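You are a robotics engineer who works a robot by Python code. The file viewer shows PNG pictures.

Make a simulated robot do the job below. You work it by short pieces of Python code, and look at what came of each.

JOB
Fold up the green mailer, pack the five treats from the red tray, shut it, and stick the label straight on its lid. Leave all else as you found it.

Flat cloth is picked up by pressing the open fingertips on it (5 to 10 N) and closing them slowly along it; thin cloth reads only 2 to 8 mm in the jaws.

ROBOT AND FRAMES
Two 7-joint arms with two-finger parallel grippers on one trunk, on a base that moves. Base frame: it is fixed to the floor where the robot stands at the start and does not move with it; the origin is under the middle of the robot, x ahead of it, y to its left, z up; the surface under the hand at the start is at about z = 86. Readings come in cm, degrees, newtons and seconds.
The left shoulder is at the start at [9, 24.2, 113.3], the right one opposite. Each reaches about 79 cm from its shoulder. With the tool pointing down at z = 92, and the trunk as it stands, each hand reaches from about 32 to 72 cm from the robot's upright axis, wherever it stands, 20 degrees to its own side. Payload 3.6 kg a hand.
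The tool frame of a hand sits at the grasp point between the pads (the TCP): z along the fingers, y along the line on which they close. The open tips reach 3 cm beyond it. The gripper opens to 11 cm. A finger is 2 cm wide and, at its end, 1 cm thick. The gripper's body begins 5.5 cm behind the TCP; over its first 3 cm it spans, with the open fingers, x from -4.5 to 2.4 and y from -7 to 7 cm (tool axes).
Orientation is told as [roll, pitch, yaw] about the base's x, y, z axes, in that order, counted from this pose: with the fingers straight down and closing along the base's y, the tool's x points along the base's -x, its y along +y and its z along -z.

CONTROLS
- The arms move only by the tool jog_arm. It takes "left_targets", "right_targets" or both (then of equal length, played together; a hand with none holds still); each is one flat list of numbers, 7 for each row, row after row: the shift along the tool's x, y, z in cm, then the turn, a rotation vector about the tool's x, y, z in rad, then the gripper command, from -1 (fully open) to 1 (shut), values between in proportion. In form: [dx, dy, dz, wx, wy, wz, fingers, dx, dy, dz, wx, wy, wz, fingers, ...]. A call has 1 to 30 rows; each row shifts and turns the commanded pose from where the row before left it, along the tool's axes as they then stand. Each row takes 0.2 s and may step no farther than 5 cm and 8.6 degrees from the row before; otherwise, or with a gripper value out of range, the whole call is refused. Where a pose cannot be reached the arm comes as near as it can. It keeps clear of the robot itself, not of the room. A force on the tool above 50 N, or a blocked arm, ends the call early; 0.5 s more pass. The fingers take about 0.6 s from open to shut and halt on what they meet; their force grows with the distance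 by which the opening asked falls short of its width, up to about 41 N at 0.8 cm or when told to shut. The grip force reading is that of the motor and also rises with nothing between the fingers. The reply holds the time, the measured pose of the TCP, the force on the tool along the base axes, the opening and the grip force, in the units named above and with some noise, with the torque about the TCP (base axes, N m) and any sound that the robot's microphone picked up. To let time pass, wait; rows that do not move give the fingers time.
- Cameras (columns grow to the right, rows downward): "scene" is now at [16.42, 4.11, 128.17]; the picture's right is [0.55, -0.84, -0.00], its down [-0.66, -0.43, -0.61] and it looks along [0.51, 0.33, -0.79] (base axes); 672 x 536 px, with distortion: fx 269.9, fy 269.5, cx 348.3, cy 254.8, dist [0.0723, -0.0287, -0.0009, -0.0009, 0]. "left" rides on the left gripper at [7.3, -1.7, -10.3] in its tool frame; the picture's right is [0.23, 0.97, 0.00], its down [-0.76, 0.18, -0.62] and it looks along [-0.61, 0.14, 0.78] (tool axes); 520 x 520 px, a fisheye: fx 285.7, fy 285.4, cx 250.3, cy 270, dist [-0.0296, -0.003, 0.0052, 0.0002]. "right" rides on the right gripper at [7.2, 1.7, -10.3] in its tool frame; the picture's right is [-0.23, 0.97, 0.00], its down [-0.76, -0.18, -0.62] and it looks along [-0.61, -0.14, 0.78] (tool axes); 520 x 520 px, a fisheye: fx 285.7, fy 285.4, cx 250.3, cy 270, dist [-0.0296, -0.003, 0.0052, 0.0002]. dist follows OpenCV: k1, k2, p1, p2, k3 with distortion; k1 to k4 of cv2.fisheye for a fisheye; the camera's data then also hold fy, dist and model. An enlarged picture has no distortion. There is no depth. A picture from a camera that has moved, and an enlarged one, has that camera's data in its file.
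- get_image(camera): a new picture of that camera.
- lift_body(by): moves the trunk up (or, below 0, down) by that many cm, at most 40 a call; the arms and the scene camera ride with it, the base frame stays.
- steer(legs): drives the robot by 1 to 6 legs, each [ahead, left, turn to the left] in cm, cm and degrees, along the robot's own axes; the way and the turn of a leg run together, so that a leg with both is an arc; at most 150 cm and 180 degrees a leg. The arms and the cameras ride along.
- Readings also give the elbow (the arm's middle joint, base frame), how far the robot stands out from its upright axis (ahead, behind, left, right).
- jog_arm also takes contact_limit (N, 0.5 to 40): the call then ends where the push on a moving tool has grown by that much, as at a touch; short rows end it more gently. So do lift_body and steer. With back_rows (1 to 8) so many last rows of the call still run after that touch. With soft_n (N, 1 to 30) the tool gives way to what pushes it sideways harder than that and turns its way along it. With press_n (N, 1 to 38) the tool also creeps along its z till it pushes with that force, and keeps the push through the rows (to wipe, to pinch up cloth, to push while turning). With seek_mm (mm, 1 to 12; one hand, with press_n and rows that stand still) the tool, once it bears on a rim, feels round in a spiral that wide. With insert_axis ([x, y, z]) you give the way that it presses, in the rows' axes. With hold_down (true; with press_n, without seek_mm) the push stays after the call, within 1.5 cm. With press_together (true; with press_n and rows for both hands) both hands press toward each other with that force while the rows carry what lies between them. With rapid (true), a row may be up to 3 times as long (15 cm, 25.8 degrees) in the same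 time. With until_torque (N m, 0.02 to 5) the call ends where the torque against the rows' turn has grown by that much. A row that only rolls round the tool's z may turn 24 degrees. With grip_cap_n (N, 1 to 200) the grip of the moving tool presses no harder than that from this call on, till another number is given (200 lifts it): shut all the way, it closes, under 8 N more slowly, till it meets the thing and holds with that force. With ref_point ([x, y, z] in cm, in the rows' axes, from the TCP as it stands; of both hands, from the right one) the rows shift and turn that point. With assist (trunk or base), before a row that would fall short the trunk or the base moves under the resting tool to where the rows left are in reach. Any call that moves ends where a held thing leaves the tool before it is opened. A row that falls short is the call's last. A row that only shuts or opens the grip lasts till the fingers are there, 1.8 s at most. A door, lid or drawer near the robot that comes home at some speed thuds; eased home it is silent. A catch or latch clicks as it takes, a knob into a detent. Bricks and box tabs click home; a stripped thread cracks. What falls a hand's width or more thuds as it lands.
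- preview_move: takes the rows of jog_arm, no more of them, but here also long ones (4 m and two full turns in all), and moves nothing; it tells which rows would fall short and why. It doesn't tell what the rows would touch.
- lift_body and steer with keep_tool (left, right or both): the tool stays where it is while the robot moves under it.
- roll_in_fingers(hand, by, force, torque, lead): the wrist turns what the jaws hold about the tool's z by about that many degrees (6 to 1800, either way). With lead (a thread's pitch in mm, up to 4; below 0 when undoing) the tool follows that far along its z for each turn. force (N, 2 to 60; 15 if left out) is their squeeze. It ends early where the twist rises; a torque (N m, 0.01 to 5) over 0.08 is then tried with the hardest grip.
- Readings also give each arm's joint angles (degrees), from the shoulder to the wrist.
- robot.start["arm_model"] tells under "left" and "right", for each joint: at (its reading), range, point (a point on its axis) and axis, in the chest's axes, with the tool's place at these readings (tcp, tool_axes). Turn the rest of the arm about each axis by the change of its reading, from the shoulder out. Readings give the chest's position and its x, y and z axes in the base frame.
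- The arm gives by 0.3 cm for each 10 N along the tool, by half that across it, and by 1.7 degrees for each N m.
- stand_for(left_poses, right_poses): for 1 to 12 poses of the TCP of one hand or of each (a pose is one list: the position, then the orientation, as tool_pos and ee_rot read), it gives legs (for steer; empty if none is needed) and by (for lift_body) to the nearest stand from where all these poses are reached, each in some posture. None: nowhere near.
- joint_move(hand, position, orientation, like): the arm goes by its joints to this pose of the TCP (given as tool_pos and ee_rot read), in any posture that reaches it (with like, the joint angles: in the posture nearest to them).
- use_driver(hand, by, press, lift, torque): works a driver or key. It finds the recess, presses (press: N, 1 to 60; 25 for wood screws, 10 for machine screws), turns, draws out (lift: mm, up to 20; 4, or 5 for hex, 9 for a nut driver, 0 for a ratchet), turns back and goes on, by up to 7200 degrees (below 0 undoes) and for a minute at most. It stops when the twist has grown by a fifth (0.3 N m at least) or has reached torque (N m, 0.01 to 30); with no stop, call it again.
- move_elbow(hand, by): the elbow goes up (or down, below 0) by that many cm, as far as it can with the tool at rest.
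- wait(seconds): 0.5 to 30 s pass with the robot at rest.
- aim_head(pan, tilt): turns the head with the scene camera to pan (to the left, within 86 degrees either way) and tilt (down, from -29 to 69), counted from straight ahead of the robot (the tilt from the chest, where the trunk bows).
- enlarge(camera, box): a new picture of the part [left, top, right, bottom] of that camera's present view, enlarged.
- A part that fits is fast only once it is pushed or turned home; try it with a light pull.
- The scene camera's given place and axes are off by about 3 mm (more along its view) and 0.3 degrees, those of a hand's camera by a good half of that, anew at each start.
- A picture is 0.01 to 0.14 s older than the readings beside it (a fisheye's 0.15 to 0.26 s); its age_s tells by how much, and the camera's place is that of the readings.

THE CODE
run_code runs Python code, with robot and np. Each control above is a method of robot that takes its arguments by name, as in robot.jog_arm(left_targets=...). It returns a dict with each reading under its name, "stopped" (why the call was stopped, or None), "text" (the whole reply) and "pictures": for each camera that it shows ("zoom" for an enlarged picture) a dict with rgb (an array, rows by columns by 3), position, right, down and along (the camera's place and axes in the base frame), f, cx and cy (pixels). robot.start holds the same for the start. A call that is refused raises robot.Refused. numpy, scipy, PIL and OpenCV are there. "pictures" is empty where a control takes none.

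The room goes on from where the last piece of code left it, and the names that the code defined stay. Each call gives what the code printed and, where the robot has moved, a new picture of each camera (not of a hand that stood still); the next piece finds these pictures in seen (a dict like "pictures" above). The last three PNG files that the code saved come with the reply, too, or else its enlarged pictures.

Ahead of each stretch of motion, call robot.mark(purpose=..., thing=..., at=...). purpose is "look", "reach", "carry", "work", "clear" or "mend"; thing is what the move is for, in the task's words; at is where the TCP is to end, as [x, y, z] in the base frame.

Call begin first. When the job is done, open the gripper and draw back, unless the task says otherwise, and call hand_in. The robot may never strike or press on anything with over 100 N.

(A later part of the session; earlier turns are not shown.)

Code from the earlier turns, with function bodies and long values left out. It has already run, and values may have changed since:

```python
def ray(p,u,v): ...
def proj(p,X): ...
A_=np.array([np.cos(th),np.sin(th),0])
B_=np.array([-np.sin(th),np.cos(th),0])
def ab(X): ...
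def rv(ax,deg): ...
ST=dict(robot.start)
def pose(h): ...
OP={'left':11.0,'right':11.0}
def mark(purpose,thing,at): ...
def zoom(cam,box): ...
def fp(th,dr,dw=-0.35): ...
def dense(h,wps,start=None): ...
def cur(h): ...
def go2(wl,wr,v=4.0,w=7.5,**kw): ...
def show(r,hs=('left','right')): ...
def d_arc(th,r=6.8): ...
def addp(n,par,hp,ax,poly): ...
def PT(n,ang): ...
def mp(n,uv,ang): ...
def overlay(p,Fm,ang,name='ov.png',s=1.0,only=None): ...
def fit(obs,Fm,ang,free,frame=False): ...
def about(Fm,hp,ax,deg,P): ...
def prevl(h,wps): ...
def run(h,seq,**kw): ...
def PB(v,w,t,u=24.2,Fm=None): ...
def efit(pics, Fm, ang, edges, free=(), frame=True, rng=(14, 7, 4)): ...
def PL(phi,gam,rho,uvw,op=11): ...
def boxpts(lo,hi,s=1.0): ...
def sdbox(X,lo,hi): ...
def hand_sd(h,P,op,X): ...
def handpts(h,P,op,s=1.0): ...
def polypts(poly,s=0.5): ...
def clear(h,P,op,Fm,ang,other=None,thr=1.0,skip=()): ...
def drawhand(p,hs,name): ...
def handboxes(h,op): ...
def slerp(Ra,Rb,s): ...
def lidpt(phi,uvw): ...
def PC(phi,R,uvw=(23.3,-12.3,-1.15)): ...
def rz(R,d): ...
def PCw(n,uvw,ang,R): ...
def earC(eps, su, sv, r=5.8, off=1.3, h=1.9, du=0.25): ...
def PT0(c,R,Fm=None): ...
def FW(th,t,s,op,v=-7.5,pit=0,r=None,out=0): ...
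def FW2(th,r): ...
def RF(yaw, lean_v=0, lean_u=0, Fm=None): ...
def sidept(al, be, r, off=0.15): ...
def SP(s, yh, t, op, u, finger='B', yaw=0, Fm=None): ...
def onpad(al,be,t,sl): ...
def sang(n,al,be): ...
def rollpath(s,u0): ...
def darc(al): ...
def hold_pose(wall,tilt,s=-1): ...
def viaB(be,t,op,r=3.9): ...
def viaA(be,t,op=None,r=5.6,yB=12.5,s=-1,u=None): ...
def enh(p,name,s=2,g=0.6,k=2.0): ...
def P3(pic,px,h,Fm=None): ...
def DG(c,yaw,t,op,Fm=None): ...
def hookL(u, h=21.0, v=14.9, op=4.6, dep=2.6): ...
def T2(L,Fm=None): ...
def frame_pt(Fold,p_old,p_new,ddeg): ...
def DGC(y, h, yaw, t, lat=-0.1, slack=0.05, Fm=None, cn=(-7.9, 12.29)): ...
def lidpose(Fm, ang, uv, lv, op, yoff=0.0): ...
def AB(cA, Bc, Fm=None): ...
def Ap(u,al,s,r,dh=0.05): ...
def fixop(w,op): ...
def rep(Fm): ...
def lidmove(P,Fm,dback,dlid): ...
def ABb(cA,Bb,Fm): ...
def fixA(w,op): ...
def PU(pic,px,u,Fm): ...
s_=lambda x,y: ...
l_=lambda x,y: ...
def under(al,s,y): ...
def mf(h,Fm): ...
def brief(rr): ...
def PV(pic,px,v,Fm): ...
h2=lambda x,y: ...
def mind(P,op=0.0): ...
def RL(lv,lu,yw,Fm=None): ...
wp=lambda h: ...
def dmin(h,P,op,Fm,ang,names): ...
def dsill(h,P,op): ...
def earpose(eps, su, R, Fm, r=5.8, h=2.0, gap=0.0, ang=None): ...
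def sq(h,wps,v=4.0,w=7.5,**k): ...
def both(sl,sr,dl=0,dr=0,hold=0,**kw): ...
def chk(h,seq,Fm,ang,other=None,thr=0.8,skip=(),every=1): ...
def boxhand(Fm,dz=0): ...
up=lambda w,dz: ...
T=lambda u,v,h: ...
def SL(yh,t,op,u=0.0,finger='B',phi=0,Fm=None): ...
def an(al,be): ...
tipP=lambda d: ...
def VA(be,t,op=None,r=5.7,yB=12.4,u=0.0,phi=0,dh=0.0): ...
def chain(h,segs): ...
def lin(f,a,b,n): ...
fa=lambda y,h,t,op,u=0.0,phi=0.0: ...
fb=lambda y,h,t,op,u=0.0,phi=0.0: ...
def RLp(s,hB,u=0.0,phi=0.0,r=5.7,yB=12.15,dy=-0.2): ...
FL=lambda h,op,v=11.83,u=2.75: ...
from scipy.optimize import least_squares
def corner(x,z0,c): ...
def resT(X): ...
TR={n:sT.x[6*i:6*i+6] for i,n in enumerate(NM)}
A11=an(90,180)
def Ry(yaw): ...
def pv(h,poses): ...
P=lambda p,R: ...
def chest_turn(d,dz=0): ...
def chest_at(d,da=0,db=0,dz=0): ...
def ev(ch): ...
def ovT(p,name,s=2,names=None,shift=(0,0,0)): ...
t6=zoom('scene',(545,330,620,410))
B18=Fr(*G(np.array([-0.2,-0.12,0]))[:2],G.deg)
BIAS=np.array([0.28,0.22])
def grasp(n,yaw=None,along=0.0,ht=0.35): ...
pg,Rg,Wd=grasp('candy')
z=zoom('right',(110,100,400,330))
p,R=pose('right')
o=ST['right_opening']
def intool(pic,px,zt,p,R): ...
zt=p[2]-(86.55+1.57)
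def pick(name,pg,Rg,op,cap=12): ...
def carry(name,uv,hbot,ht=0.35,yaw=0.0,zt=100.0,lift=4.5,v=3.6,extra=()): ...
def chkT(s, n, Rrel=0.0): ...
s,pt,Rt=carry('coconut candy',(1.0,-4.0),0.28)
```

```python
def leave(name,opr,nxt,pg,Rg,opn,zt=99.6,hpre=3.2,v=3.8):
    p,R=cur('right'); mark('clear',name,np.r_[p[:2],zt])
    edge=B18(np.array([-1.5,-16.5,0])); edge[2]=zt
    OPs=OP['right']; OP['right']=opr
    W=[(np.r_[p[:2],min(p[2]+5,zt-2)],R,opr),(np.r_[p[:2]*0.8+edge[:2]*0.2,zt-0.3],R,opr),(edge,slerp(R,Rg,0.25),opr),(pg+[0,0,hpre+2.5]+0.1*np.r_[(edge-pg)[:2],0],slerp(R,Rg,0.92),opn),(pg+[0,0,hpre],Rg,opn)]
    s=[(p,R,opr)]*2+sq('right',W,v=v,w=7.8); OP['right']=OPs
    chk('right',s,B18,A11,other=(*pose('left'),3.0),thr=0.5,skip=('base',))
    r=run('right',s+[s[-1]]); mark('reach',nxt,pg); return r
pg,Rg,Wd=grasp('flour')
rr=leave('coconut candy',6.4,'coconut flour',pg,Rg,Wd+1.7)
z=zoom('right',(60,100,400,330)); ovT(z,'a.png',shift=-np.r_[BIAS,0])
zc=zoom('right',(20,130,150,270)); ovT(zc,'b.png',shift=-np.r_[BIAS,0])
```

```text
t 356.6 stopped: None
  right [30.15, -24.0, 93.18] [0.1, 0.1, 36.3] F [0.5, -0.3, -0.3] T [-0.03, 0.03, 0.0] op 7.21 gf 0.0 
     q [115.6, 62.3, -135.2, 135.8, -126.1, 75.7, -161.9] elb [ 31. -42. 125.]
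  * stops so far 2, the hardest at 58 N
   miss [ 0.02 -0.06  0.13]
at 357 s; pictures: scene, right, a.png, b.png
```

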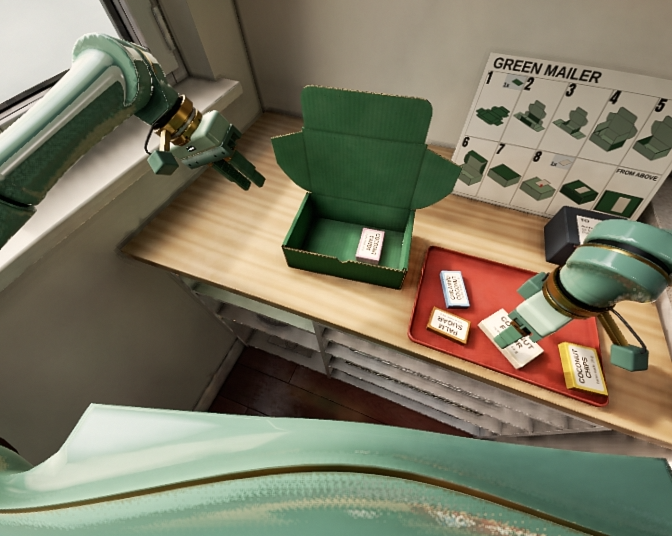

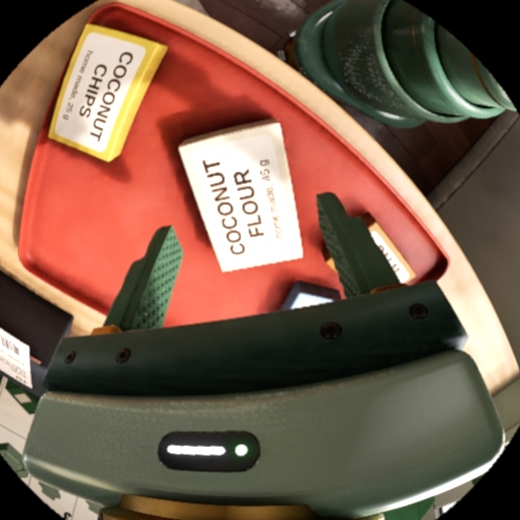

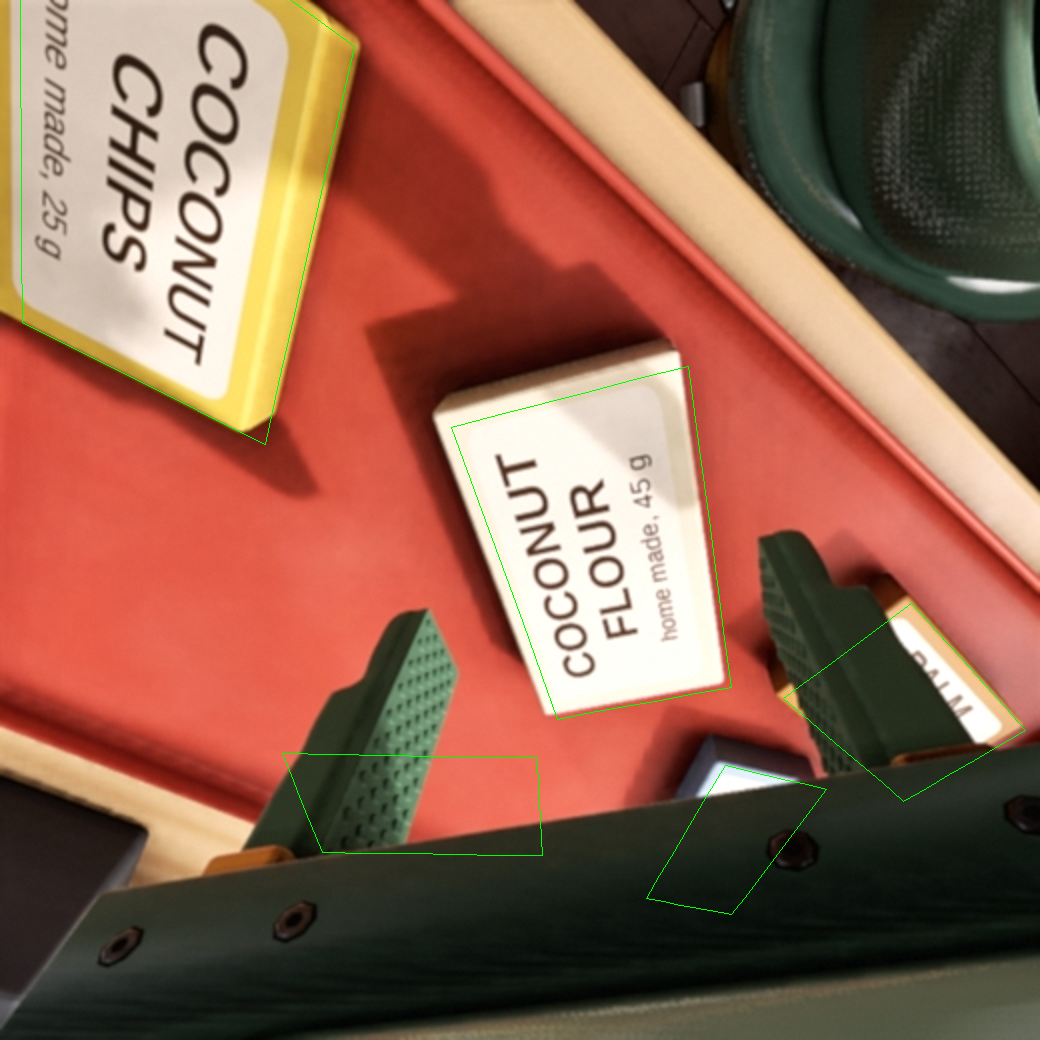

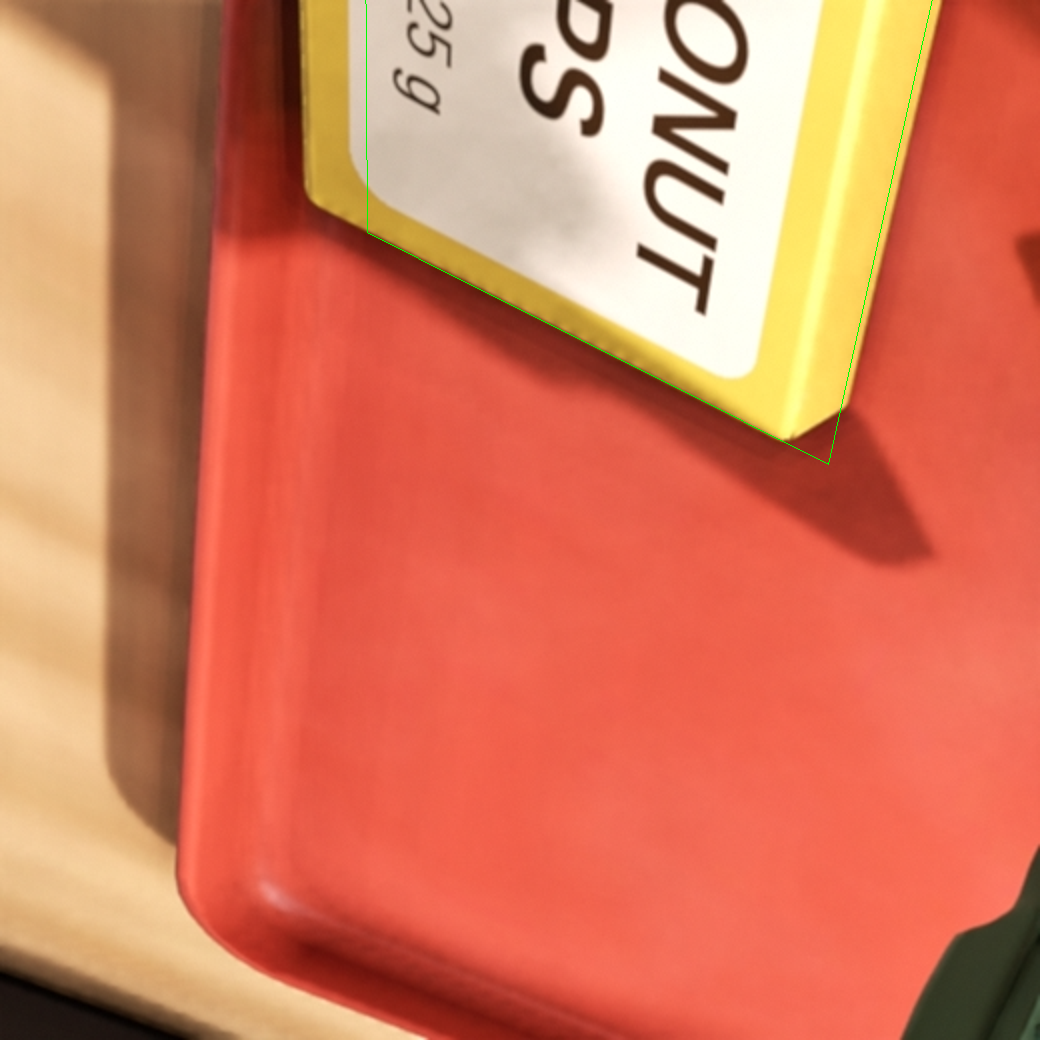

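```python
zc=zoom('right',(30,0,190,170)); enh(zc,'b.png',2,1,1)
rr=pick('coconut flour',pg+Rg@np.array([0.1,-0.05,0]),Rg,Wd+1.7)
if 5.0<ST['right_opening']<5.9 and not rr['stopped']:
    s,pt,Rt=carry('coconut flour',(1.0,4.0),0.28); chkT(s,'flour')
    mark('carry','coconut flour',pt); rr=run('right',s+[s[-1]])
```

```text
t 359.3 stopped: None
  right [30.04, -24.08, 89.7] [0.0, 0.0, 36.3] F [-0.9, -0.7, 1.8] T [0.09, -0.01, 0.02] op 5.53 gf 9.4 
     q [109.3, 60.4, -135.9, 133.2, -130.7, 71.5, -158.1] elb [ 32. -42. 124.]
  * left_mean force [0.12, -0.02, 0.1]
  * right_mean force [0.07, -0.1, 0.57]
  * stops so far 2, the hardest at 58 N
   miss [-0.04 -0.04 -0.15]
packet clearance 1.5 22
  right 0 [-13.7 -32.3   5.1] ['tray -0.1']
t 364.0 stopped: None
  right [48.45, 10.4, 89.83] [-0.1, 0.1, -5.8] F [-0.4, -1.2, -0.8] T [-0.02, 0.0, 0.0] op 5.53 gf 8.8 
     q [91.9, -11.1, -113.4, 50.6, -102.9, 82.7, -134.8] elb [ 35.  -5. 118.]
  * left_mean force [0.0, -0.31, 0.01]
  * right_mean force [-0.05, 0.09, -0.27]
  * stops so far 2, the hardest at 58 N
   miss [-0.11 -0.09  0.  ]
at 364 s; pictures: scene, right, b.png
```

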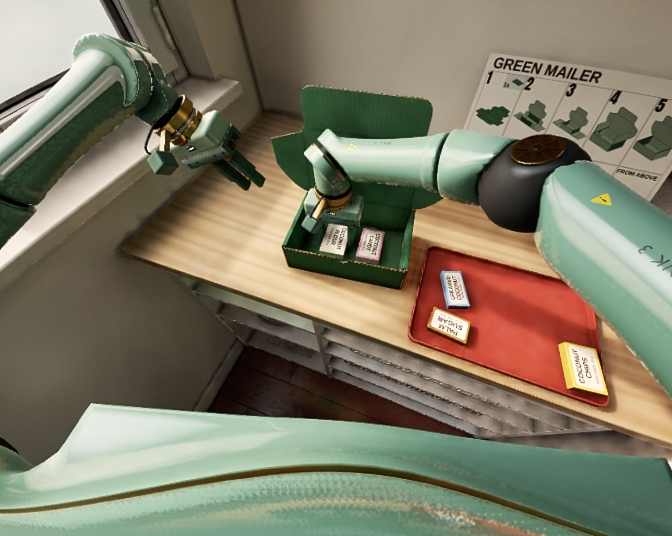

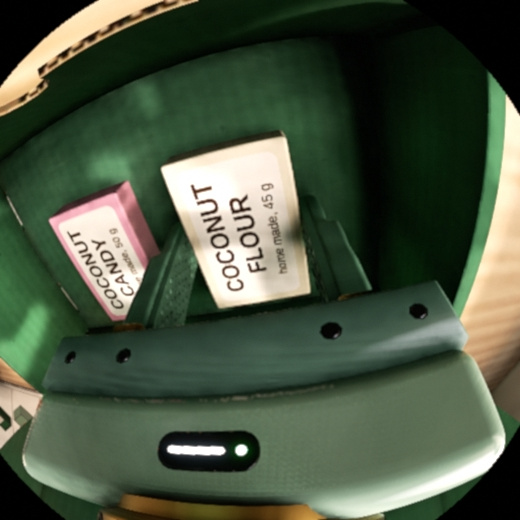

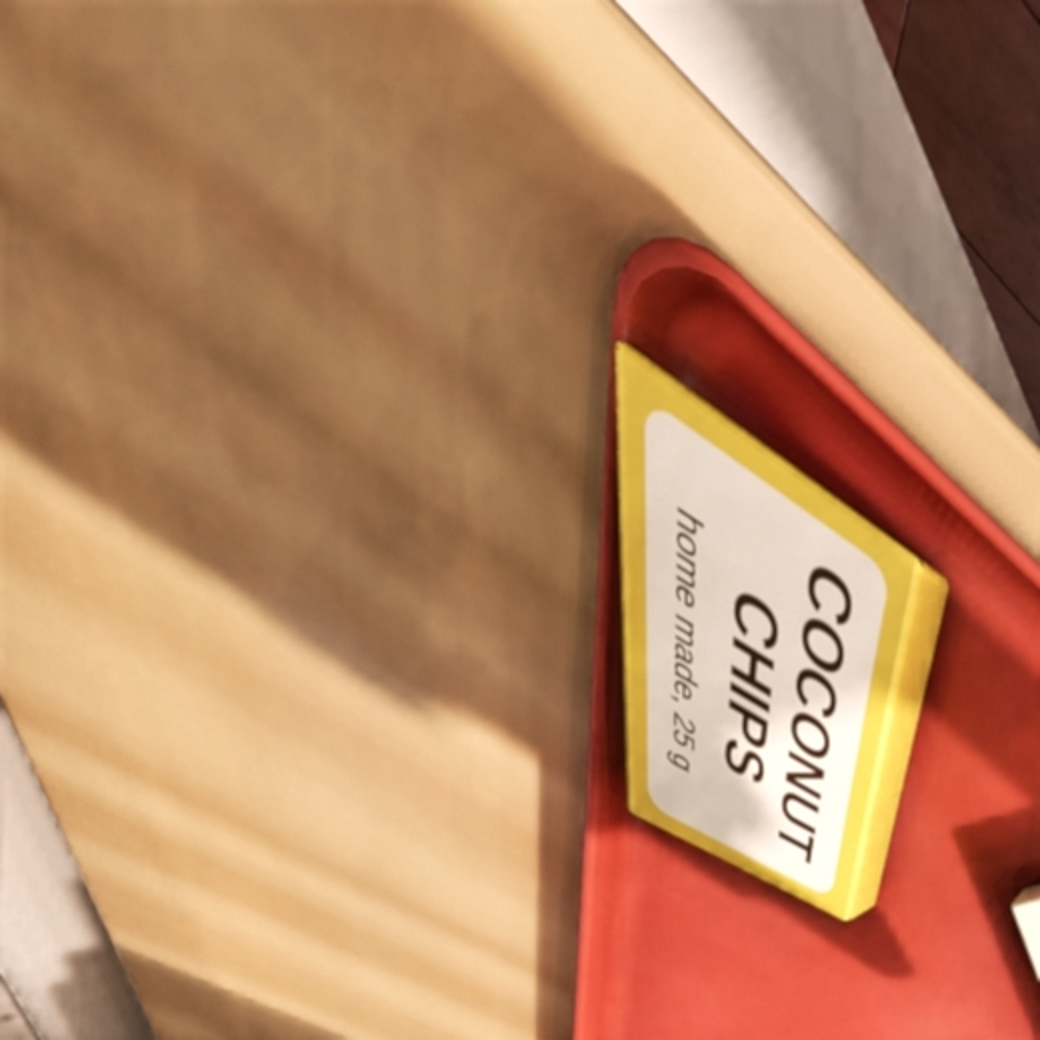

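```python
cp_=[((619,341),(-1,-1,1)),((916,556),(-1,1,1)),((846,920),(1,1,1)),((629,811),(1,-1,1)),((948,582),(-1,1,0)),((876,906),(1,1,0))]
def rs(o):
    out=[]
    for px,c in cp_:
        d=ray(zc,px[0]/2,px[1]/2); D=corner(TR['chips'],86.55,c)-np.array(zc['position'])-o; out+=list(D-d*(D@d))
    return out
o=least_squares(rs,[0,0,0]).x; print(np.round(o,2),np.round(np.abs(rs(o)).max(),2))
def plane(p,a,b,off=0):
    n=np.cross(ray(p,a[0]/2,a[1]/2),ray(p,b[0]/2,b[1]/2)); n/=np.linalg.norm(n); return n,n@(np.array(p['position'])+off)
def isect(P1,P2,axis,val):
    M=np.array([P1[0],P2[0],axis]); return np.linalg.solve(M,[P1[1],P2[1],val])
X=isect(plane(zc,(610,360),(576,1030),o),plane(t6,(868,0),(960,600)),np.array(A_),34); print('right rim outer',np.round(ab(X),2))
X=isect(plane(zc,(750,297),(1040,570),o),plane(t6,(0,715),(850,1008)),np.array(B_),-26); print('front rim mid',np.round(ab(X),2))
X=isect(plane(zc,(745,303),(1030,575),o),plane(t6,(0,690),(850,990)),np.array(B_),-26); print('front rim inner',np.round(ab(X),2))
for c in ((1,1,1),(1,-1,1),(-1,-1,1),(-1,1,1)): print(c,np.round(ab(corner(TR['chips'],86.55,c)),2))
```

```text
[ 0.44  0.61 -0.17] 0.07
right rim outer [ 34.   -29.99  88.9 ]
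front rim mid [ 28.38 -26.    87.07]
front rim inner [ 28.54 -26.    87.28]
(1, 1, 1) [ 36.88 -24.84  88.21]
(1, -1, 1) [ 37.4  -29.63  88.21]
(-1, -1, 1) [ 30.13 -30.42  88.21]
(-1, 1, 1) [ 29.61 -25.62  88.21]
at 364 s; pictures: none, as the robot has not moved
```

```python
p,R=cur('right'); rr=run('right',[(p+[0,0,-0.2],R,0.0)])
pg,Rg,Wd=grasp('chips',along=0.3,ht=0.9); pg[:2]-=[0.0,0.1]
rr=leave('coconut flour',6.8,'coconut chips',pg,Rg,Wd+1.5,hpre=2.6)
z=zoom('right',(100,100,400,330)); ovT(z,'a.png',names=['chips'],shift=-np.r_[BIAS,0])
```

```text
t 364.5 stopped: None
  right [48.37, 10.49, 89.58] [0.0, 0.1, -5.8] F [-0.3, -0.8, 2.7] T [0.02, 0.03, 0.03] op 5.53 gf 8.5 
     q [91.6, -11.2, -113.4, 50.2, -102.9, 82.6, -135.1] elb [ 36.  -5. 118.]
  * stops so far 2, the hardest at 58 N
   miss [-0.19 -0.   -0.05]
t 370.2 stopped: None
  right [26.6, -34.69, 92.84] [-0.1, 0.0, -6.6] F [-0.3, 0.1, 0.2] T [0.03, -0.03, 0.04] op 6.54 gf 0.2 
     q [111.2, 92.8, -129.2, 136.4, -134.7, 88.0, -150.4] elb [ 18. -51. 121.]
  * stops so far 2, the hardest at 58 N
   miss [-0.03 -0.02 -0.16]
at 370 s; pictures: scene, right, a.png
```

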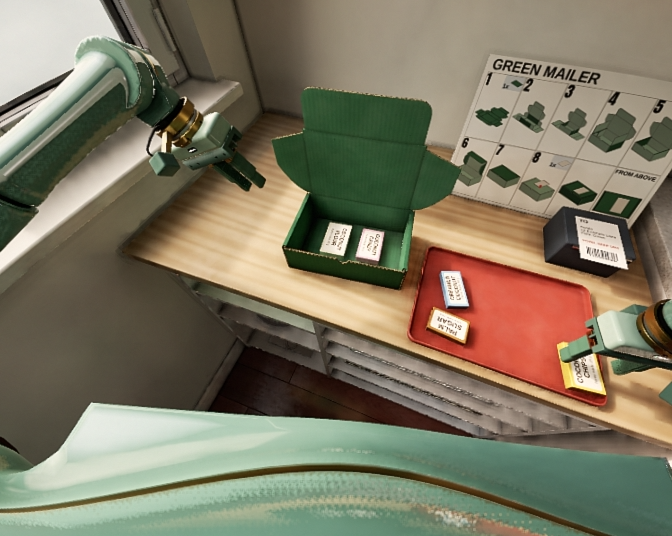

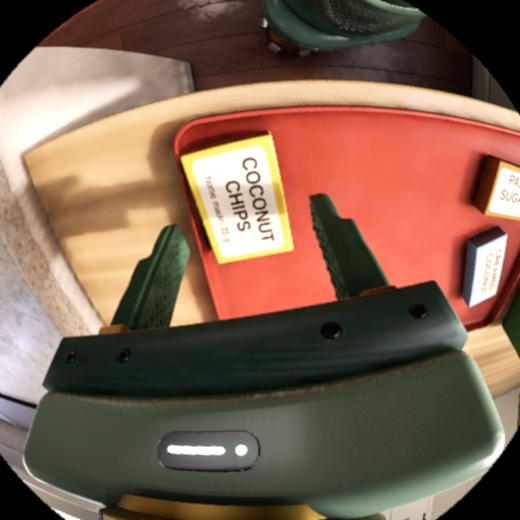

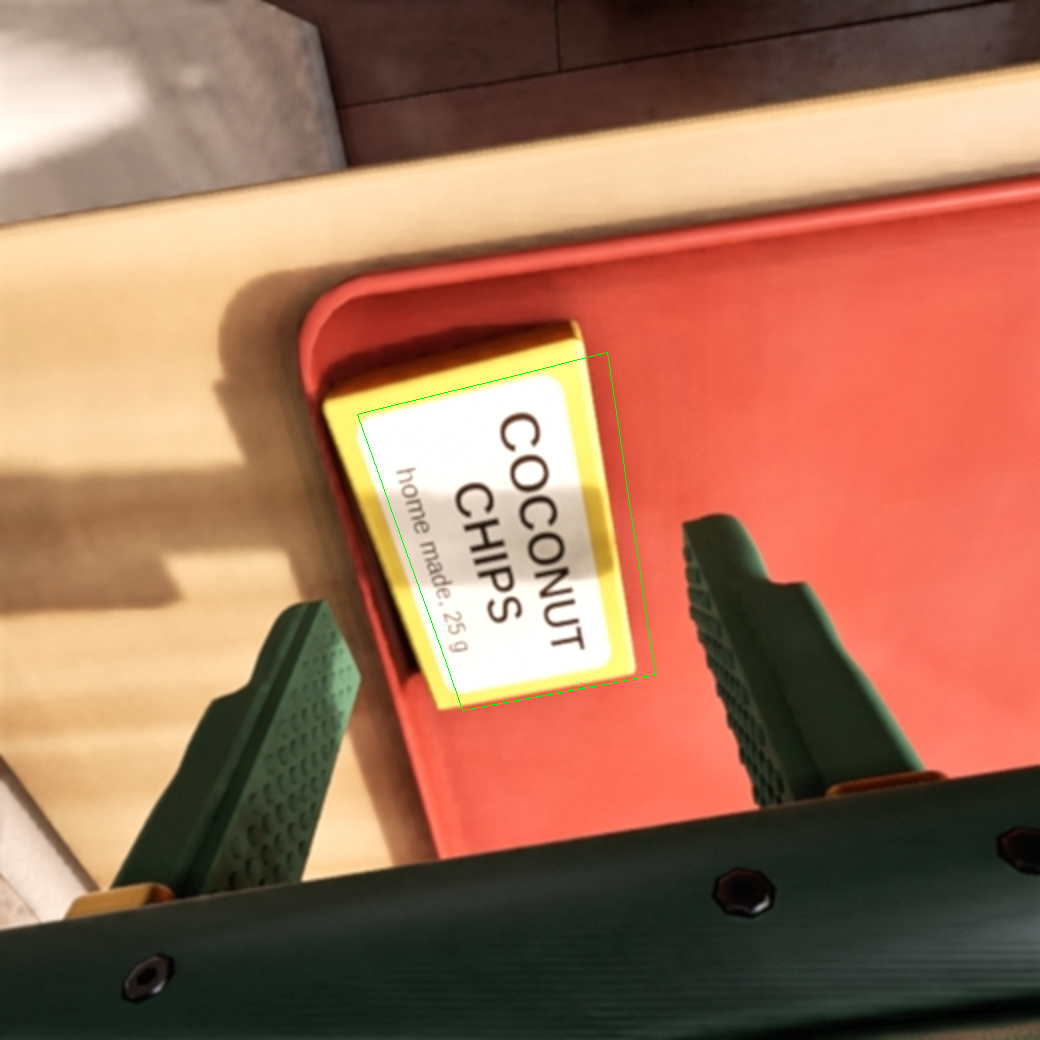

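```python
p,R=pose('right'); zt=p[2]-88.2
C_=np.array([intool(z,px,zt,p,R) for px in ((323,402),(584,340),(635,671),(440,710))]); print(C_,C_.mean(0))
c=C_.mean(0); pg=p+R@np.array([c[0]-0.2,c[1]+0.16,0]); pg[2]=90.42
mark('reach','coconut chips',pg)
rr=run('right',[(pg+[0,0,dz],Rg,6.3) for dz in (1.7,1.1,0.6,0.25,0.05,0)],contact_limit=4)
z=zoom('right',(130,150,380,330)); enh(z,'a.png',2,1,1);
```

```text
[[ 4.28 -2.83  4.64]
 [ 4.21  2.17  4.64]
 [-3.19  2.1   4.64]
 [-3.26 -2.82  4.64]] [ 0.51 -0.34  4.64]
t 372.1 stopped: stopped in row 6 (right hand): the force on the tool changed by as much as was asked; the commanded pose now lies on the row's line, as far along as the tool got
  right [26.25, -34.82, 90.65] [0.0, -0.3, -6.6] F [0.3, 0.9, 2.6] T [-0.01, -0.03, 0.01] op 6.34 gf 0.0 
     q [108.0, 91.6, -131.3, 135.0, -136.3, 82.3, -147.1] elb [ 18. -51. 121.]
  * stops so far 2, the hardest at 58 N
   miss [-0.02  0.02  0.23]
at 372 s; pictures: scene, right, a.png
```

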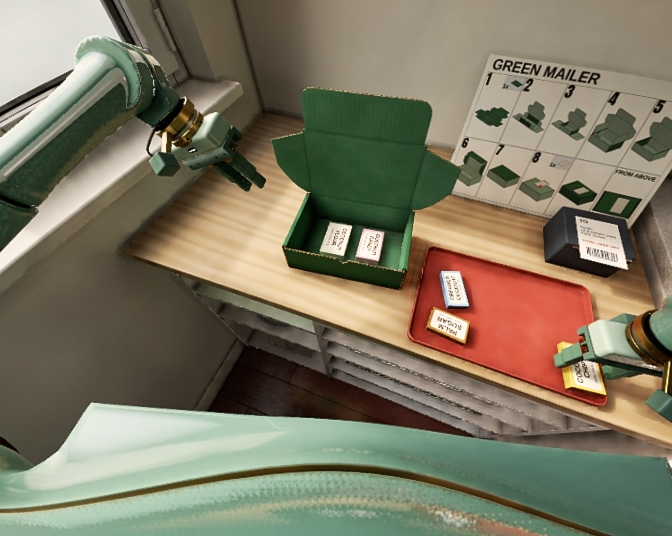

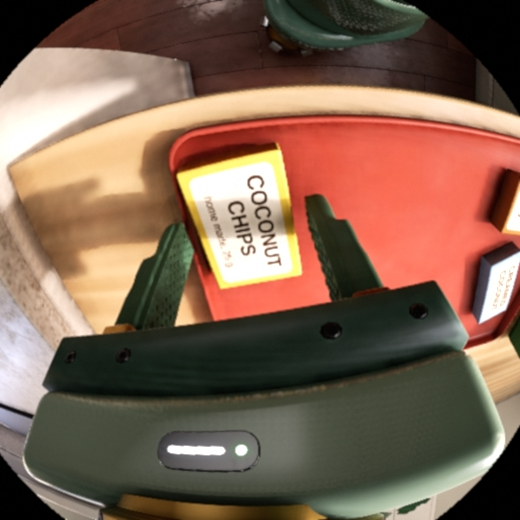

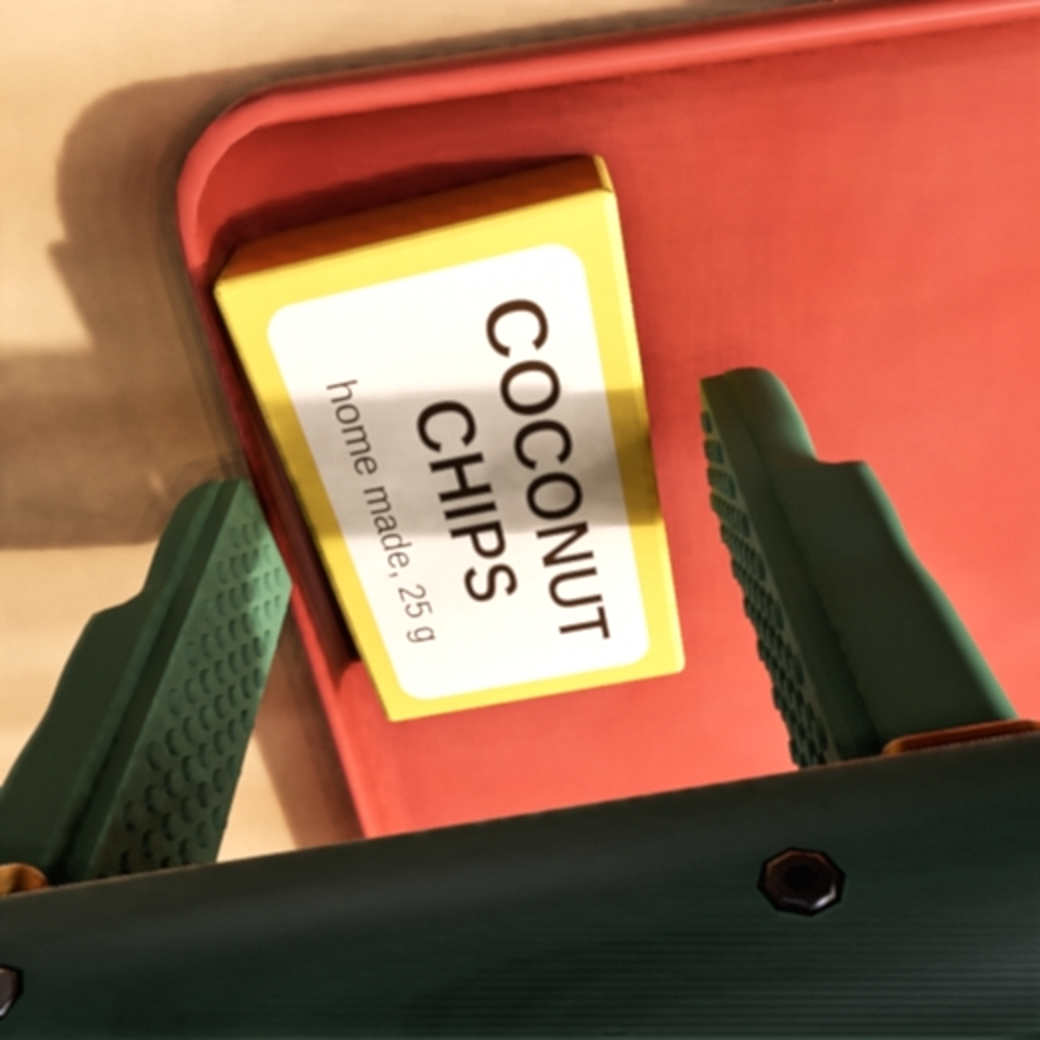

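```python
p,R=cur('right'); pg=p+[0,0,0.12]
rr=run('right',[(pg,Rg,6.3),(pg,Rg,6.3),(pg,Rg,0.0)],grip_cap_n=12)
z=zoom('right',(130,150,380,330)); enh(z,'a.png',2,1,1);
s,pt,Rt=carry('coconut chips',(1.0,4.0),0.22+1.57,ht=1.3,zt=100.8); chkT([(a+[0,0,-0.95],b,c) for a,b,c in s],'chips')
```

```text
t 373.9 stopped: None
  right [26.11, -34.84, 90.74] [-0.2, 0.3, -6.6] F [-0.3, -0.2, 0.3] T [-0.01, -0.02, -0.03] op 4.9 gf 10.4 
     q [108.0, 91.4, -130.9, 134.7, -135.6, 83.0, -147.7] elb [ 19. -50. 121.]
  * left_mean force [0.19, 0.07, -0.08]
  * right_mean force [-0.14, -0.29, 0.05]
  * stops so far 2, the hardest at 58 N
   miss [-0.14 -0.02 -0.03]
packet clearance 2.2 24
  right 0 [-16.3 -43.3   5.1] ['tray -0.1']
at 374 s; pictures: scene, right, a.png
```

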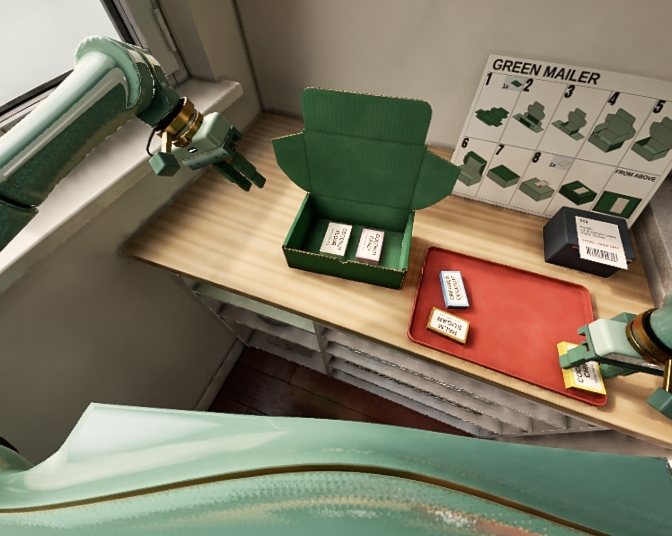

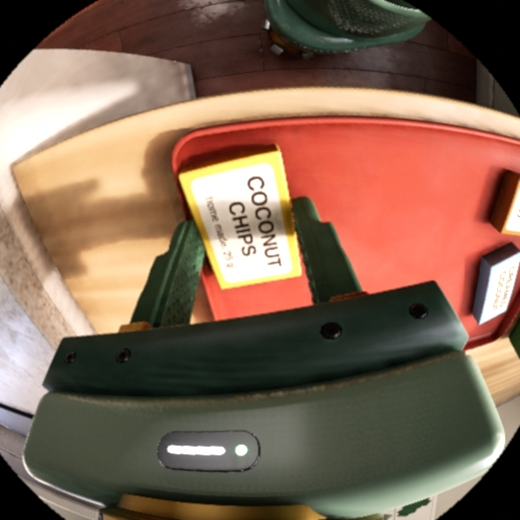

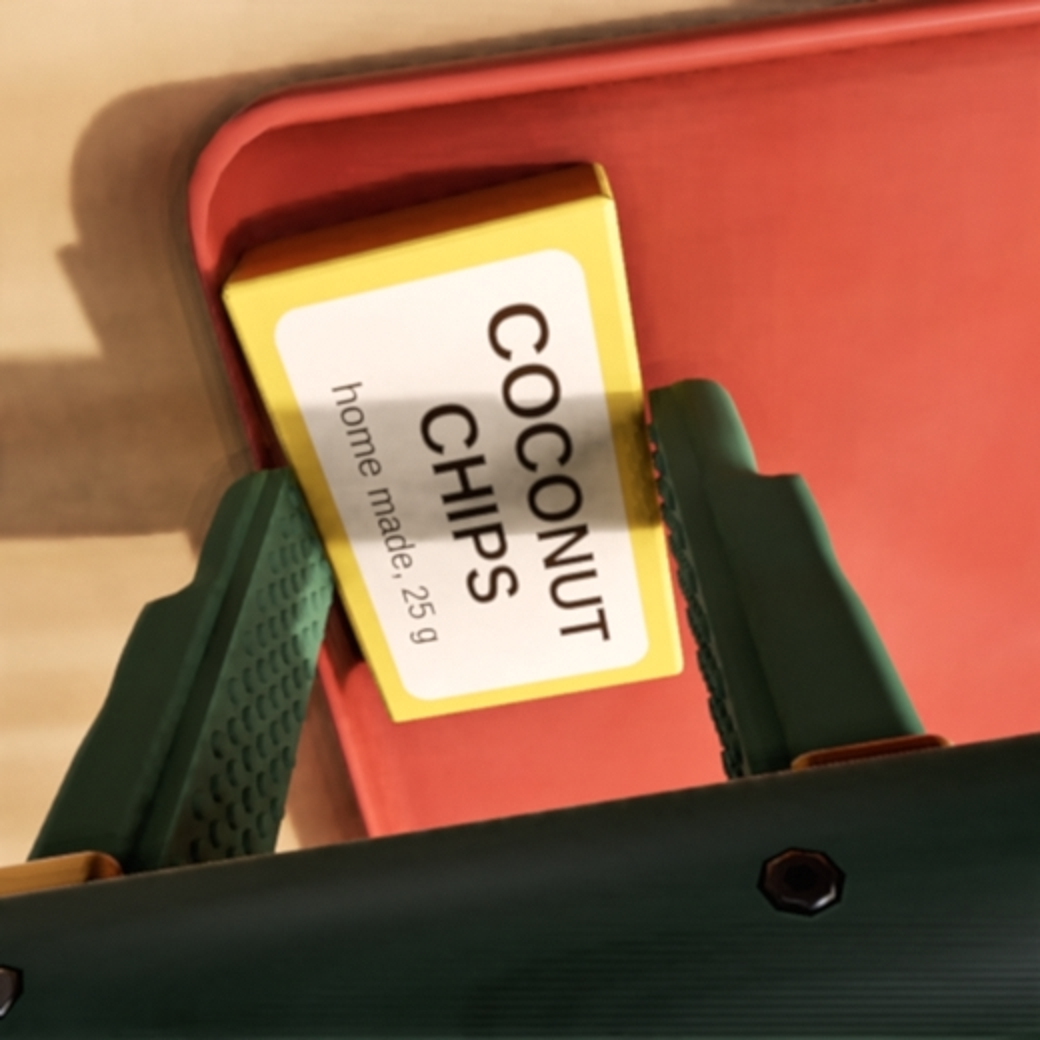

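```python
p,R=cur('right'); s=[(p+[0,0,0.5],R,0.0)]+s
mark('carry','coconut chips',pt); rr=run('right',s+[s[-1]])
```

```text
t 379.2 stopped: None
  right [48.48, 10.42, 92.5] [-0.1, 0.2, -6.2] F [-0.7, -0.6, 5.6] T [-0.1, 0.02, 0.02] op 4.9 gf 10.2 
     q [91.7, -8.9, -106.1, 53.3, -110.7, 89.2, -135.8] elb [ 36.  -6. 119.]
  * left_mean force [0.18, 0.4, -0.04]
  * right_mean force [-0.51, -0.5, 5.74]
  * stops so far 2, the hardest at 58 N
   miss [-0.08 -0.07  0.21]
at 379 s; pictures: scene, right
```

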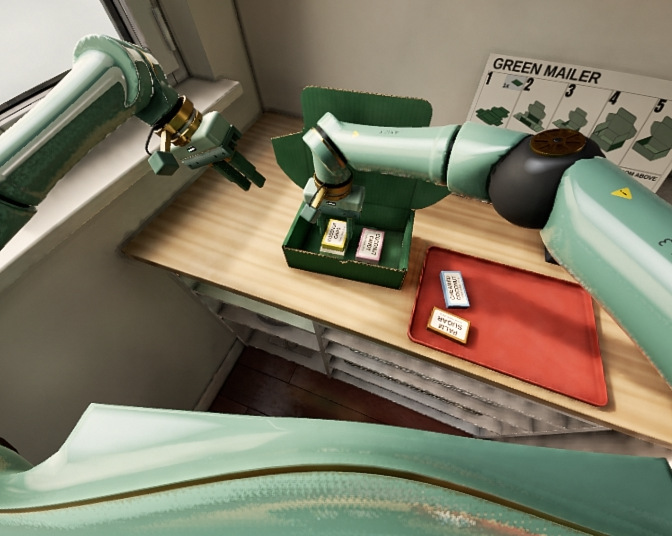

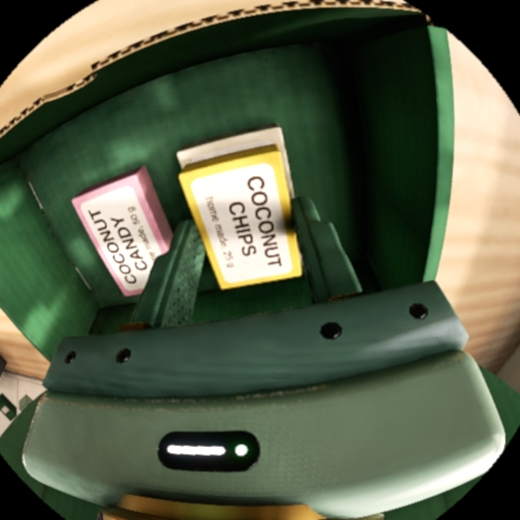

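```python
BIAS=np.array([0.35,0.33])
pg,Rg,Wd=grasp('cream')
rr=leave('coconut chips',6.2,'creamed coconut',pg,Rg,Wd+1.9)
z=zoom('right',(100,100,400,330)); ovT(z,'a.png',names=['cream','sugar'],shift=-np.r_[BIAS,0])
if not rr['stopped']:
    rr=pick('creamed coconut',pg,Rg,Wd+1.9)
    if 3.5<ST['right_opening']<4.4 and not rr['stopped']:
        s,pt,Rt=carry('creamed coconut',(1.0,-4.0),0.22+1.8,lift=6.5); chkT(s,'cream')
```

```text
t 383.9 stopped: None
  right [38.76, -15.5, 93.08] [0.0, 0.2, 5.8] F [-1.3, 0.7, 0.5] T [-0.01, 0.0, 0.0] op 5.88 gf 0.1 
     q [100.2, 43.5, -113.7, 115.9, -120.8, 82.7, -134.1] elb [ 37. -33. 122.]
  * stops so far 2, the hardest at 58 N
   miss [ 0.05 -0.09  0.03]
t 386.9 stopped: None
  right [38.7, -15.44, 89.66] [-0.1, 0.1, 5.8] F [-0.3, 0.5, 1.0] T [-0.01, 0.01, -0.03] op 3.94 gf 10.2 
     q [96.0, 42.3, -114.9, 113.7, -123.7, 79.4, -132.3] elb [ 38. -33. 120.]
  * left_mean force [-0.17, 0.04, 0.02]
  * right_mean force [-0.06, 0.17, 0.02]
  * stops so far 2, the hardest at 58 N
   miss [-0.01 -0.03 -0.19]
packet clearance 2.1 17
  right 0 [ -6.  -22.8   5.1] ['tray -0.1']
at 387 s; pictures: scene, right, a.png
```

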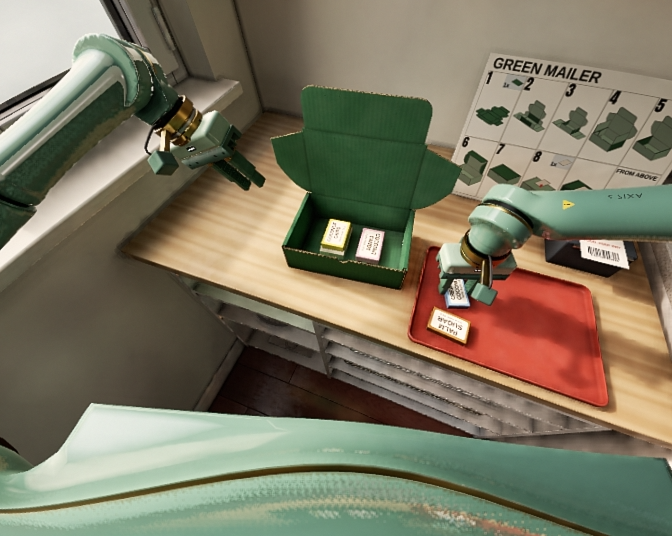

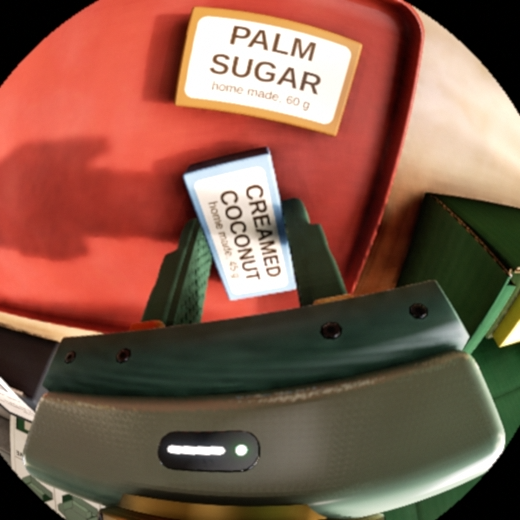

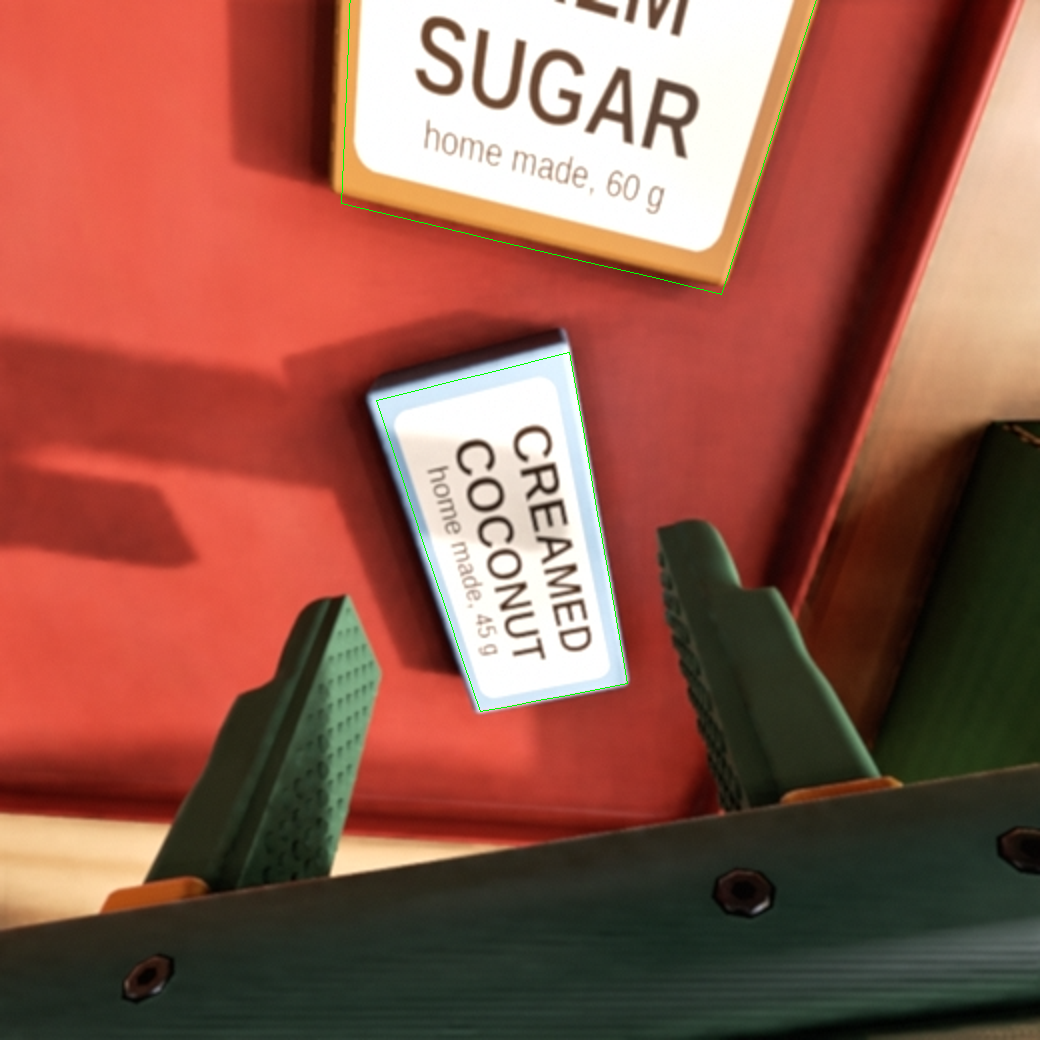

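```python
s=s[:-5]+[(a+[0,0,-0.1],b,c) for a,b,c in s[-5:]]
mark('carry','creamed coconut',pt); rr=run('right',s+[s[-1]])
if not rr['stopped']:
    pg,Rg,Wd=grasp('sugar',-108.75); p,R=cur('right'); opr=5.3
    mark('clear','creamed coconut',np.r_[p[:2],99.6])
    OP['right']=opr
    W=[(p+[0,0,4.5],R,opr),(B18(np.array([-1.0,-7.0,13.3])),Ry(-18),opr),(B18(np.array([-7.0,-15.0,13.3])),Ry(-58),opr),(pg+[0.6,0.8,7.0],Ry(-95),Wd+1.8),(pg+[0,0,3.2],Rg,Wd+1.8)]
    s=[(p,R,opr)]*2+sq('right',W,v=3.5,w=8.0); chk('right',s,B18,A11,thr=0.8,skip=('base',))
    rr=run('right',s+[s[-1]])
    z=zoom('right',(100,100,400,330)); ovT(z,'a.png',names=['sugar'],shift=-np.r_[BIAS,0])
```

```text
t 390.6 stopped: None
  right [47.67, 2.3, 91.47] [0.1, 0.2, -6.2] F [0.1, 1.3, 1.8] T [-0.01, -0.05, 0.0] op 3.95 gf 9.9 
     q [93.7, 7.3, -107.9, 73.9, -112.1, 84.9, -129.4] elb [ 39. -14. 119.]
  * left_mean force [-0.04, -0.23, 0.39]
  * right_mean force [0.62, 0.4, 1.35]
  * stops so far 2, the hardest at 58 N
   miss [-0.04 -0.24  0.  ]
t 395.0 stopped: None
  right [30.85, -13.74, 93.0] [-0.4, -0.1, -108.9] F [0.3, -0.2, -0.4] T [-0.05, 0.01, 0.01] op 6.14 gf 0.0 
     q [86.1, 46.7, -101.1, 131.5, -137.3, 97.2, -11.5] elb [ 37. -35. 117.]
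  * stops so far 2, the hardest at 58 N
   miss [ 0.02 -0.16 -0.05]
at 395 s; pictures: scene, right, a.png
```

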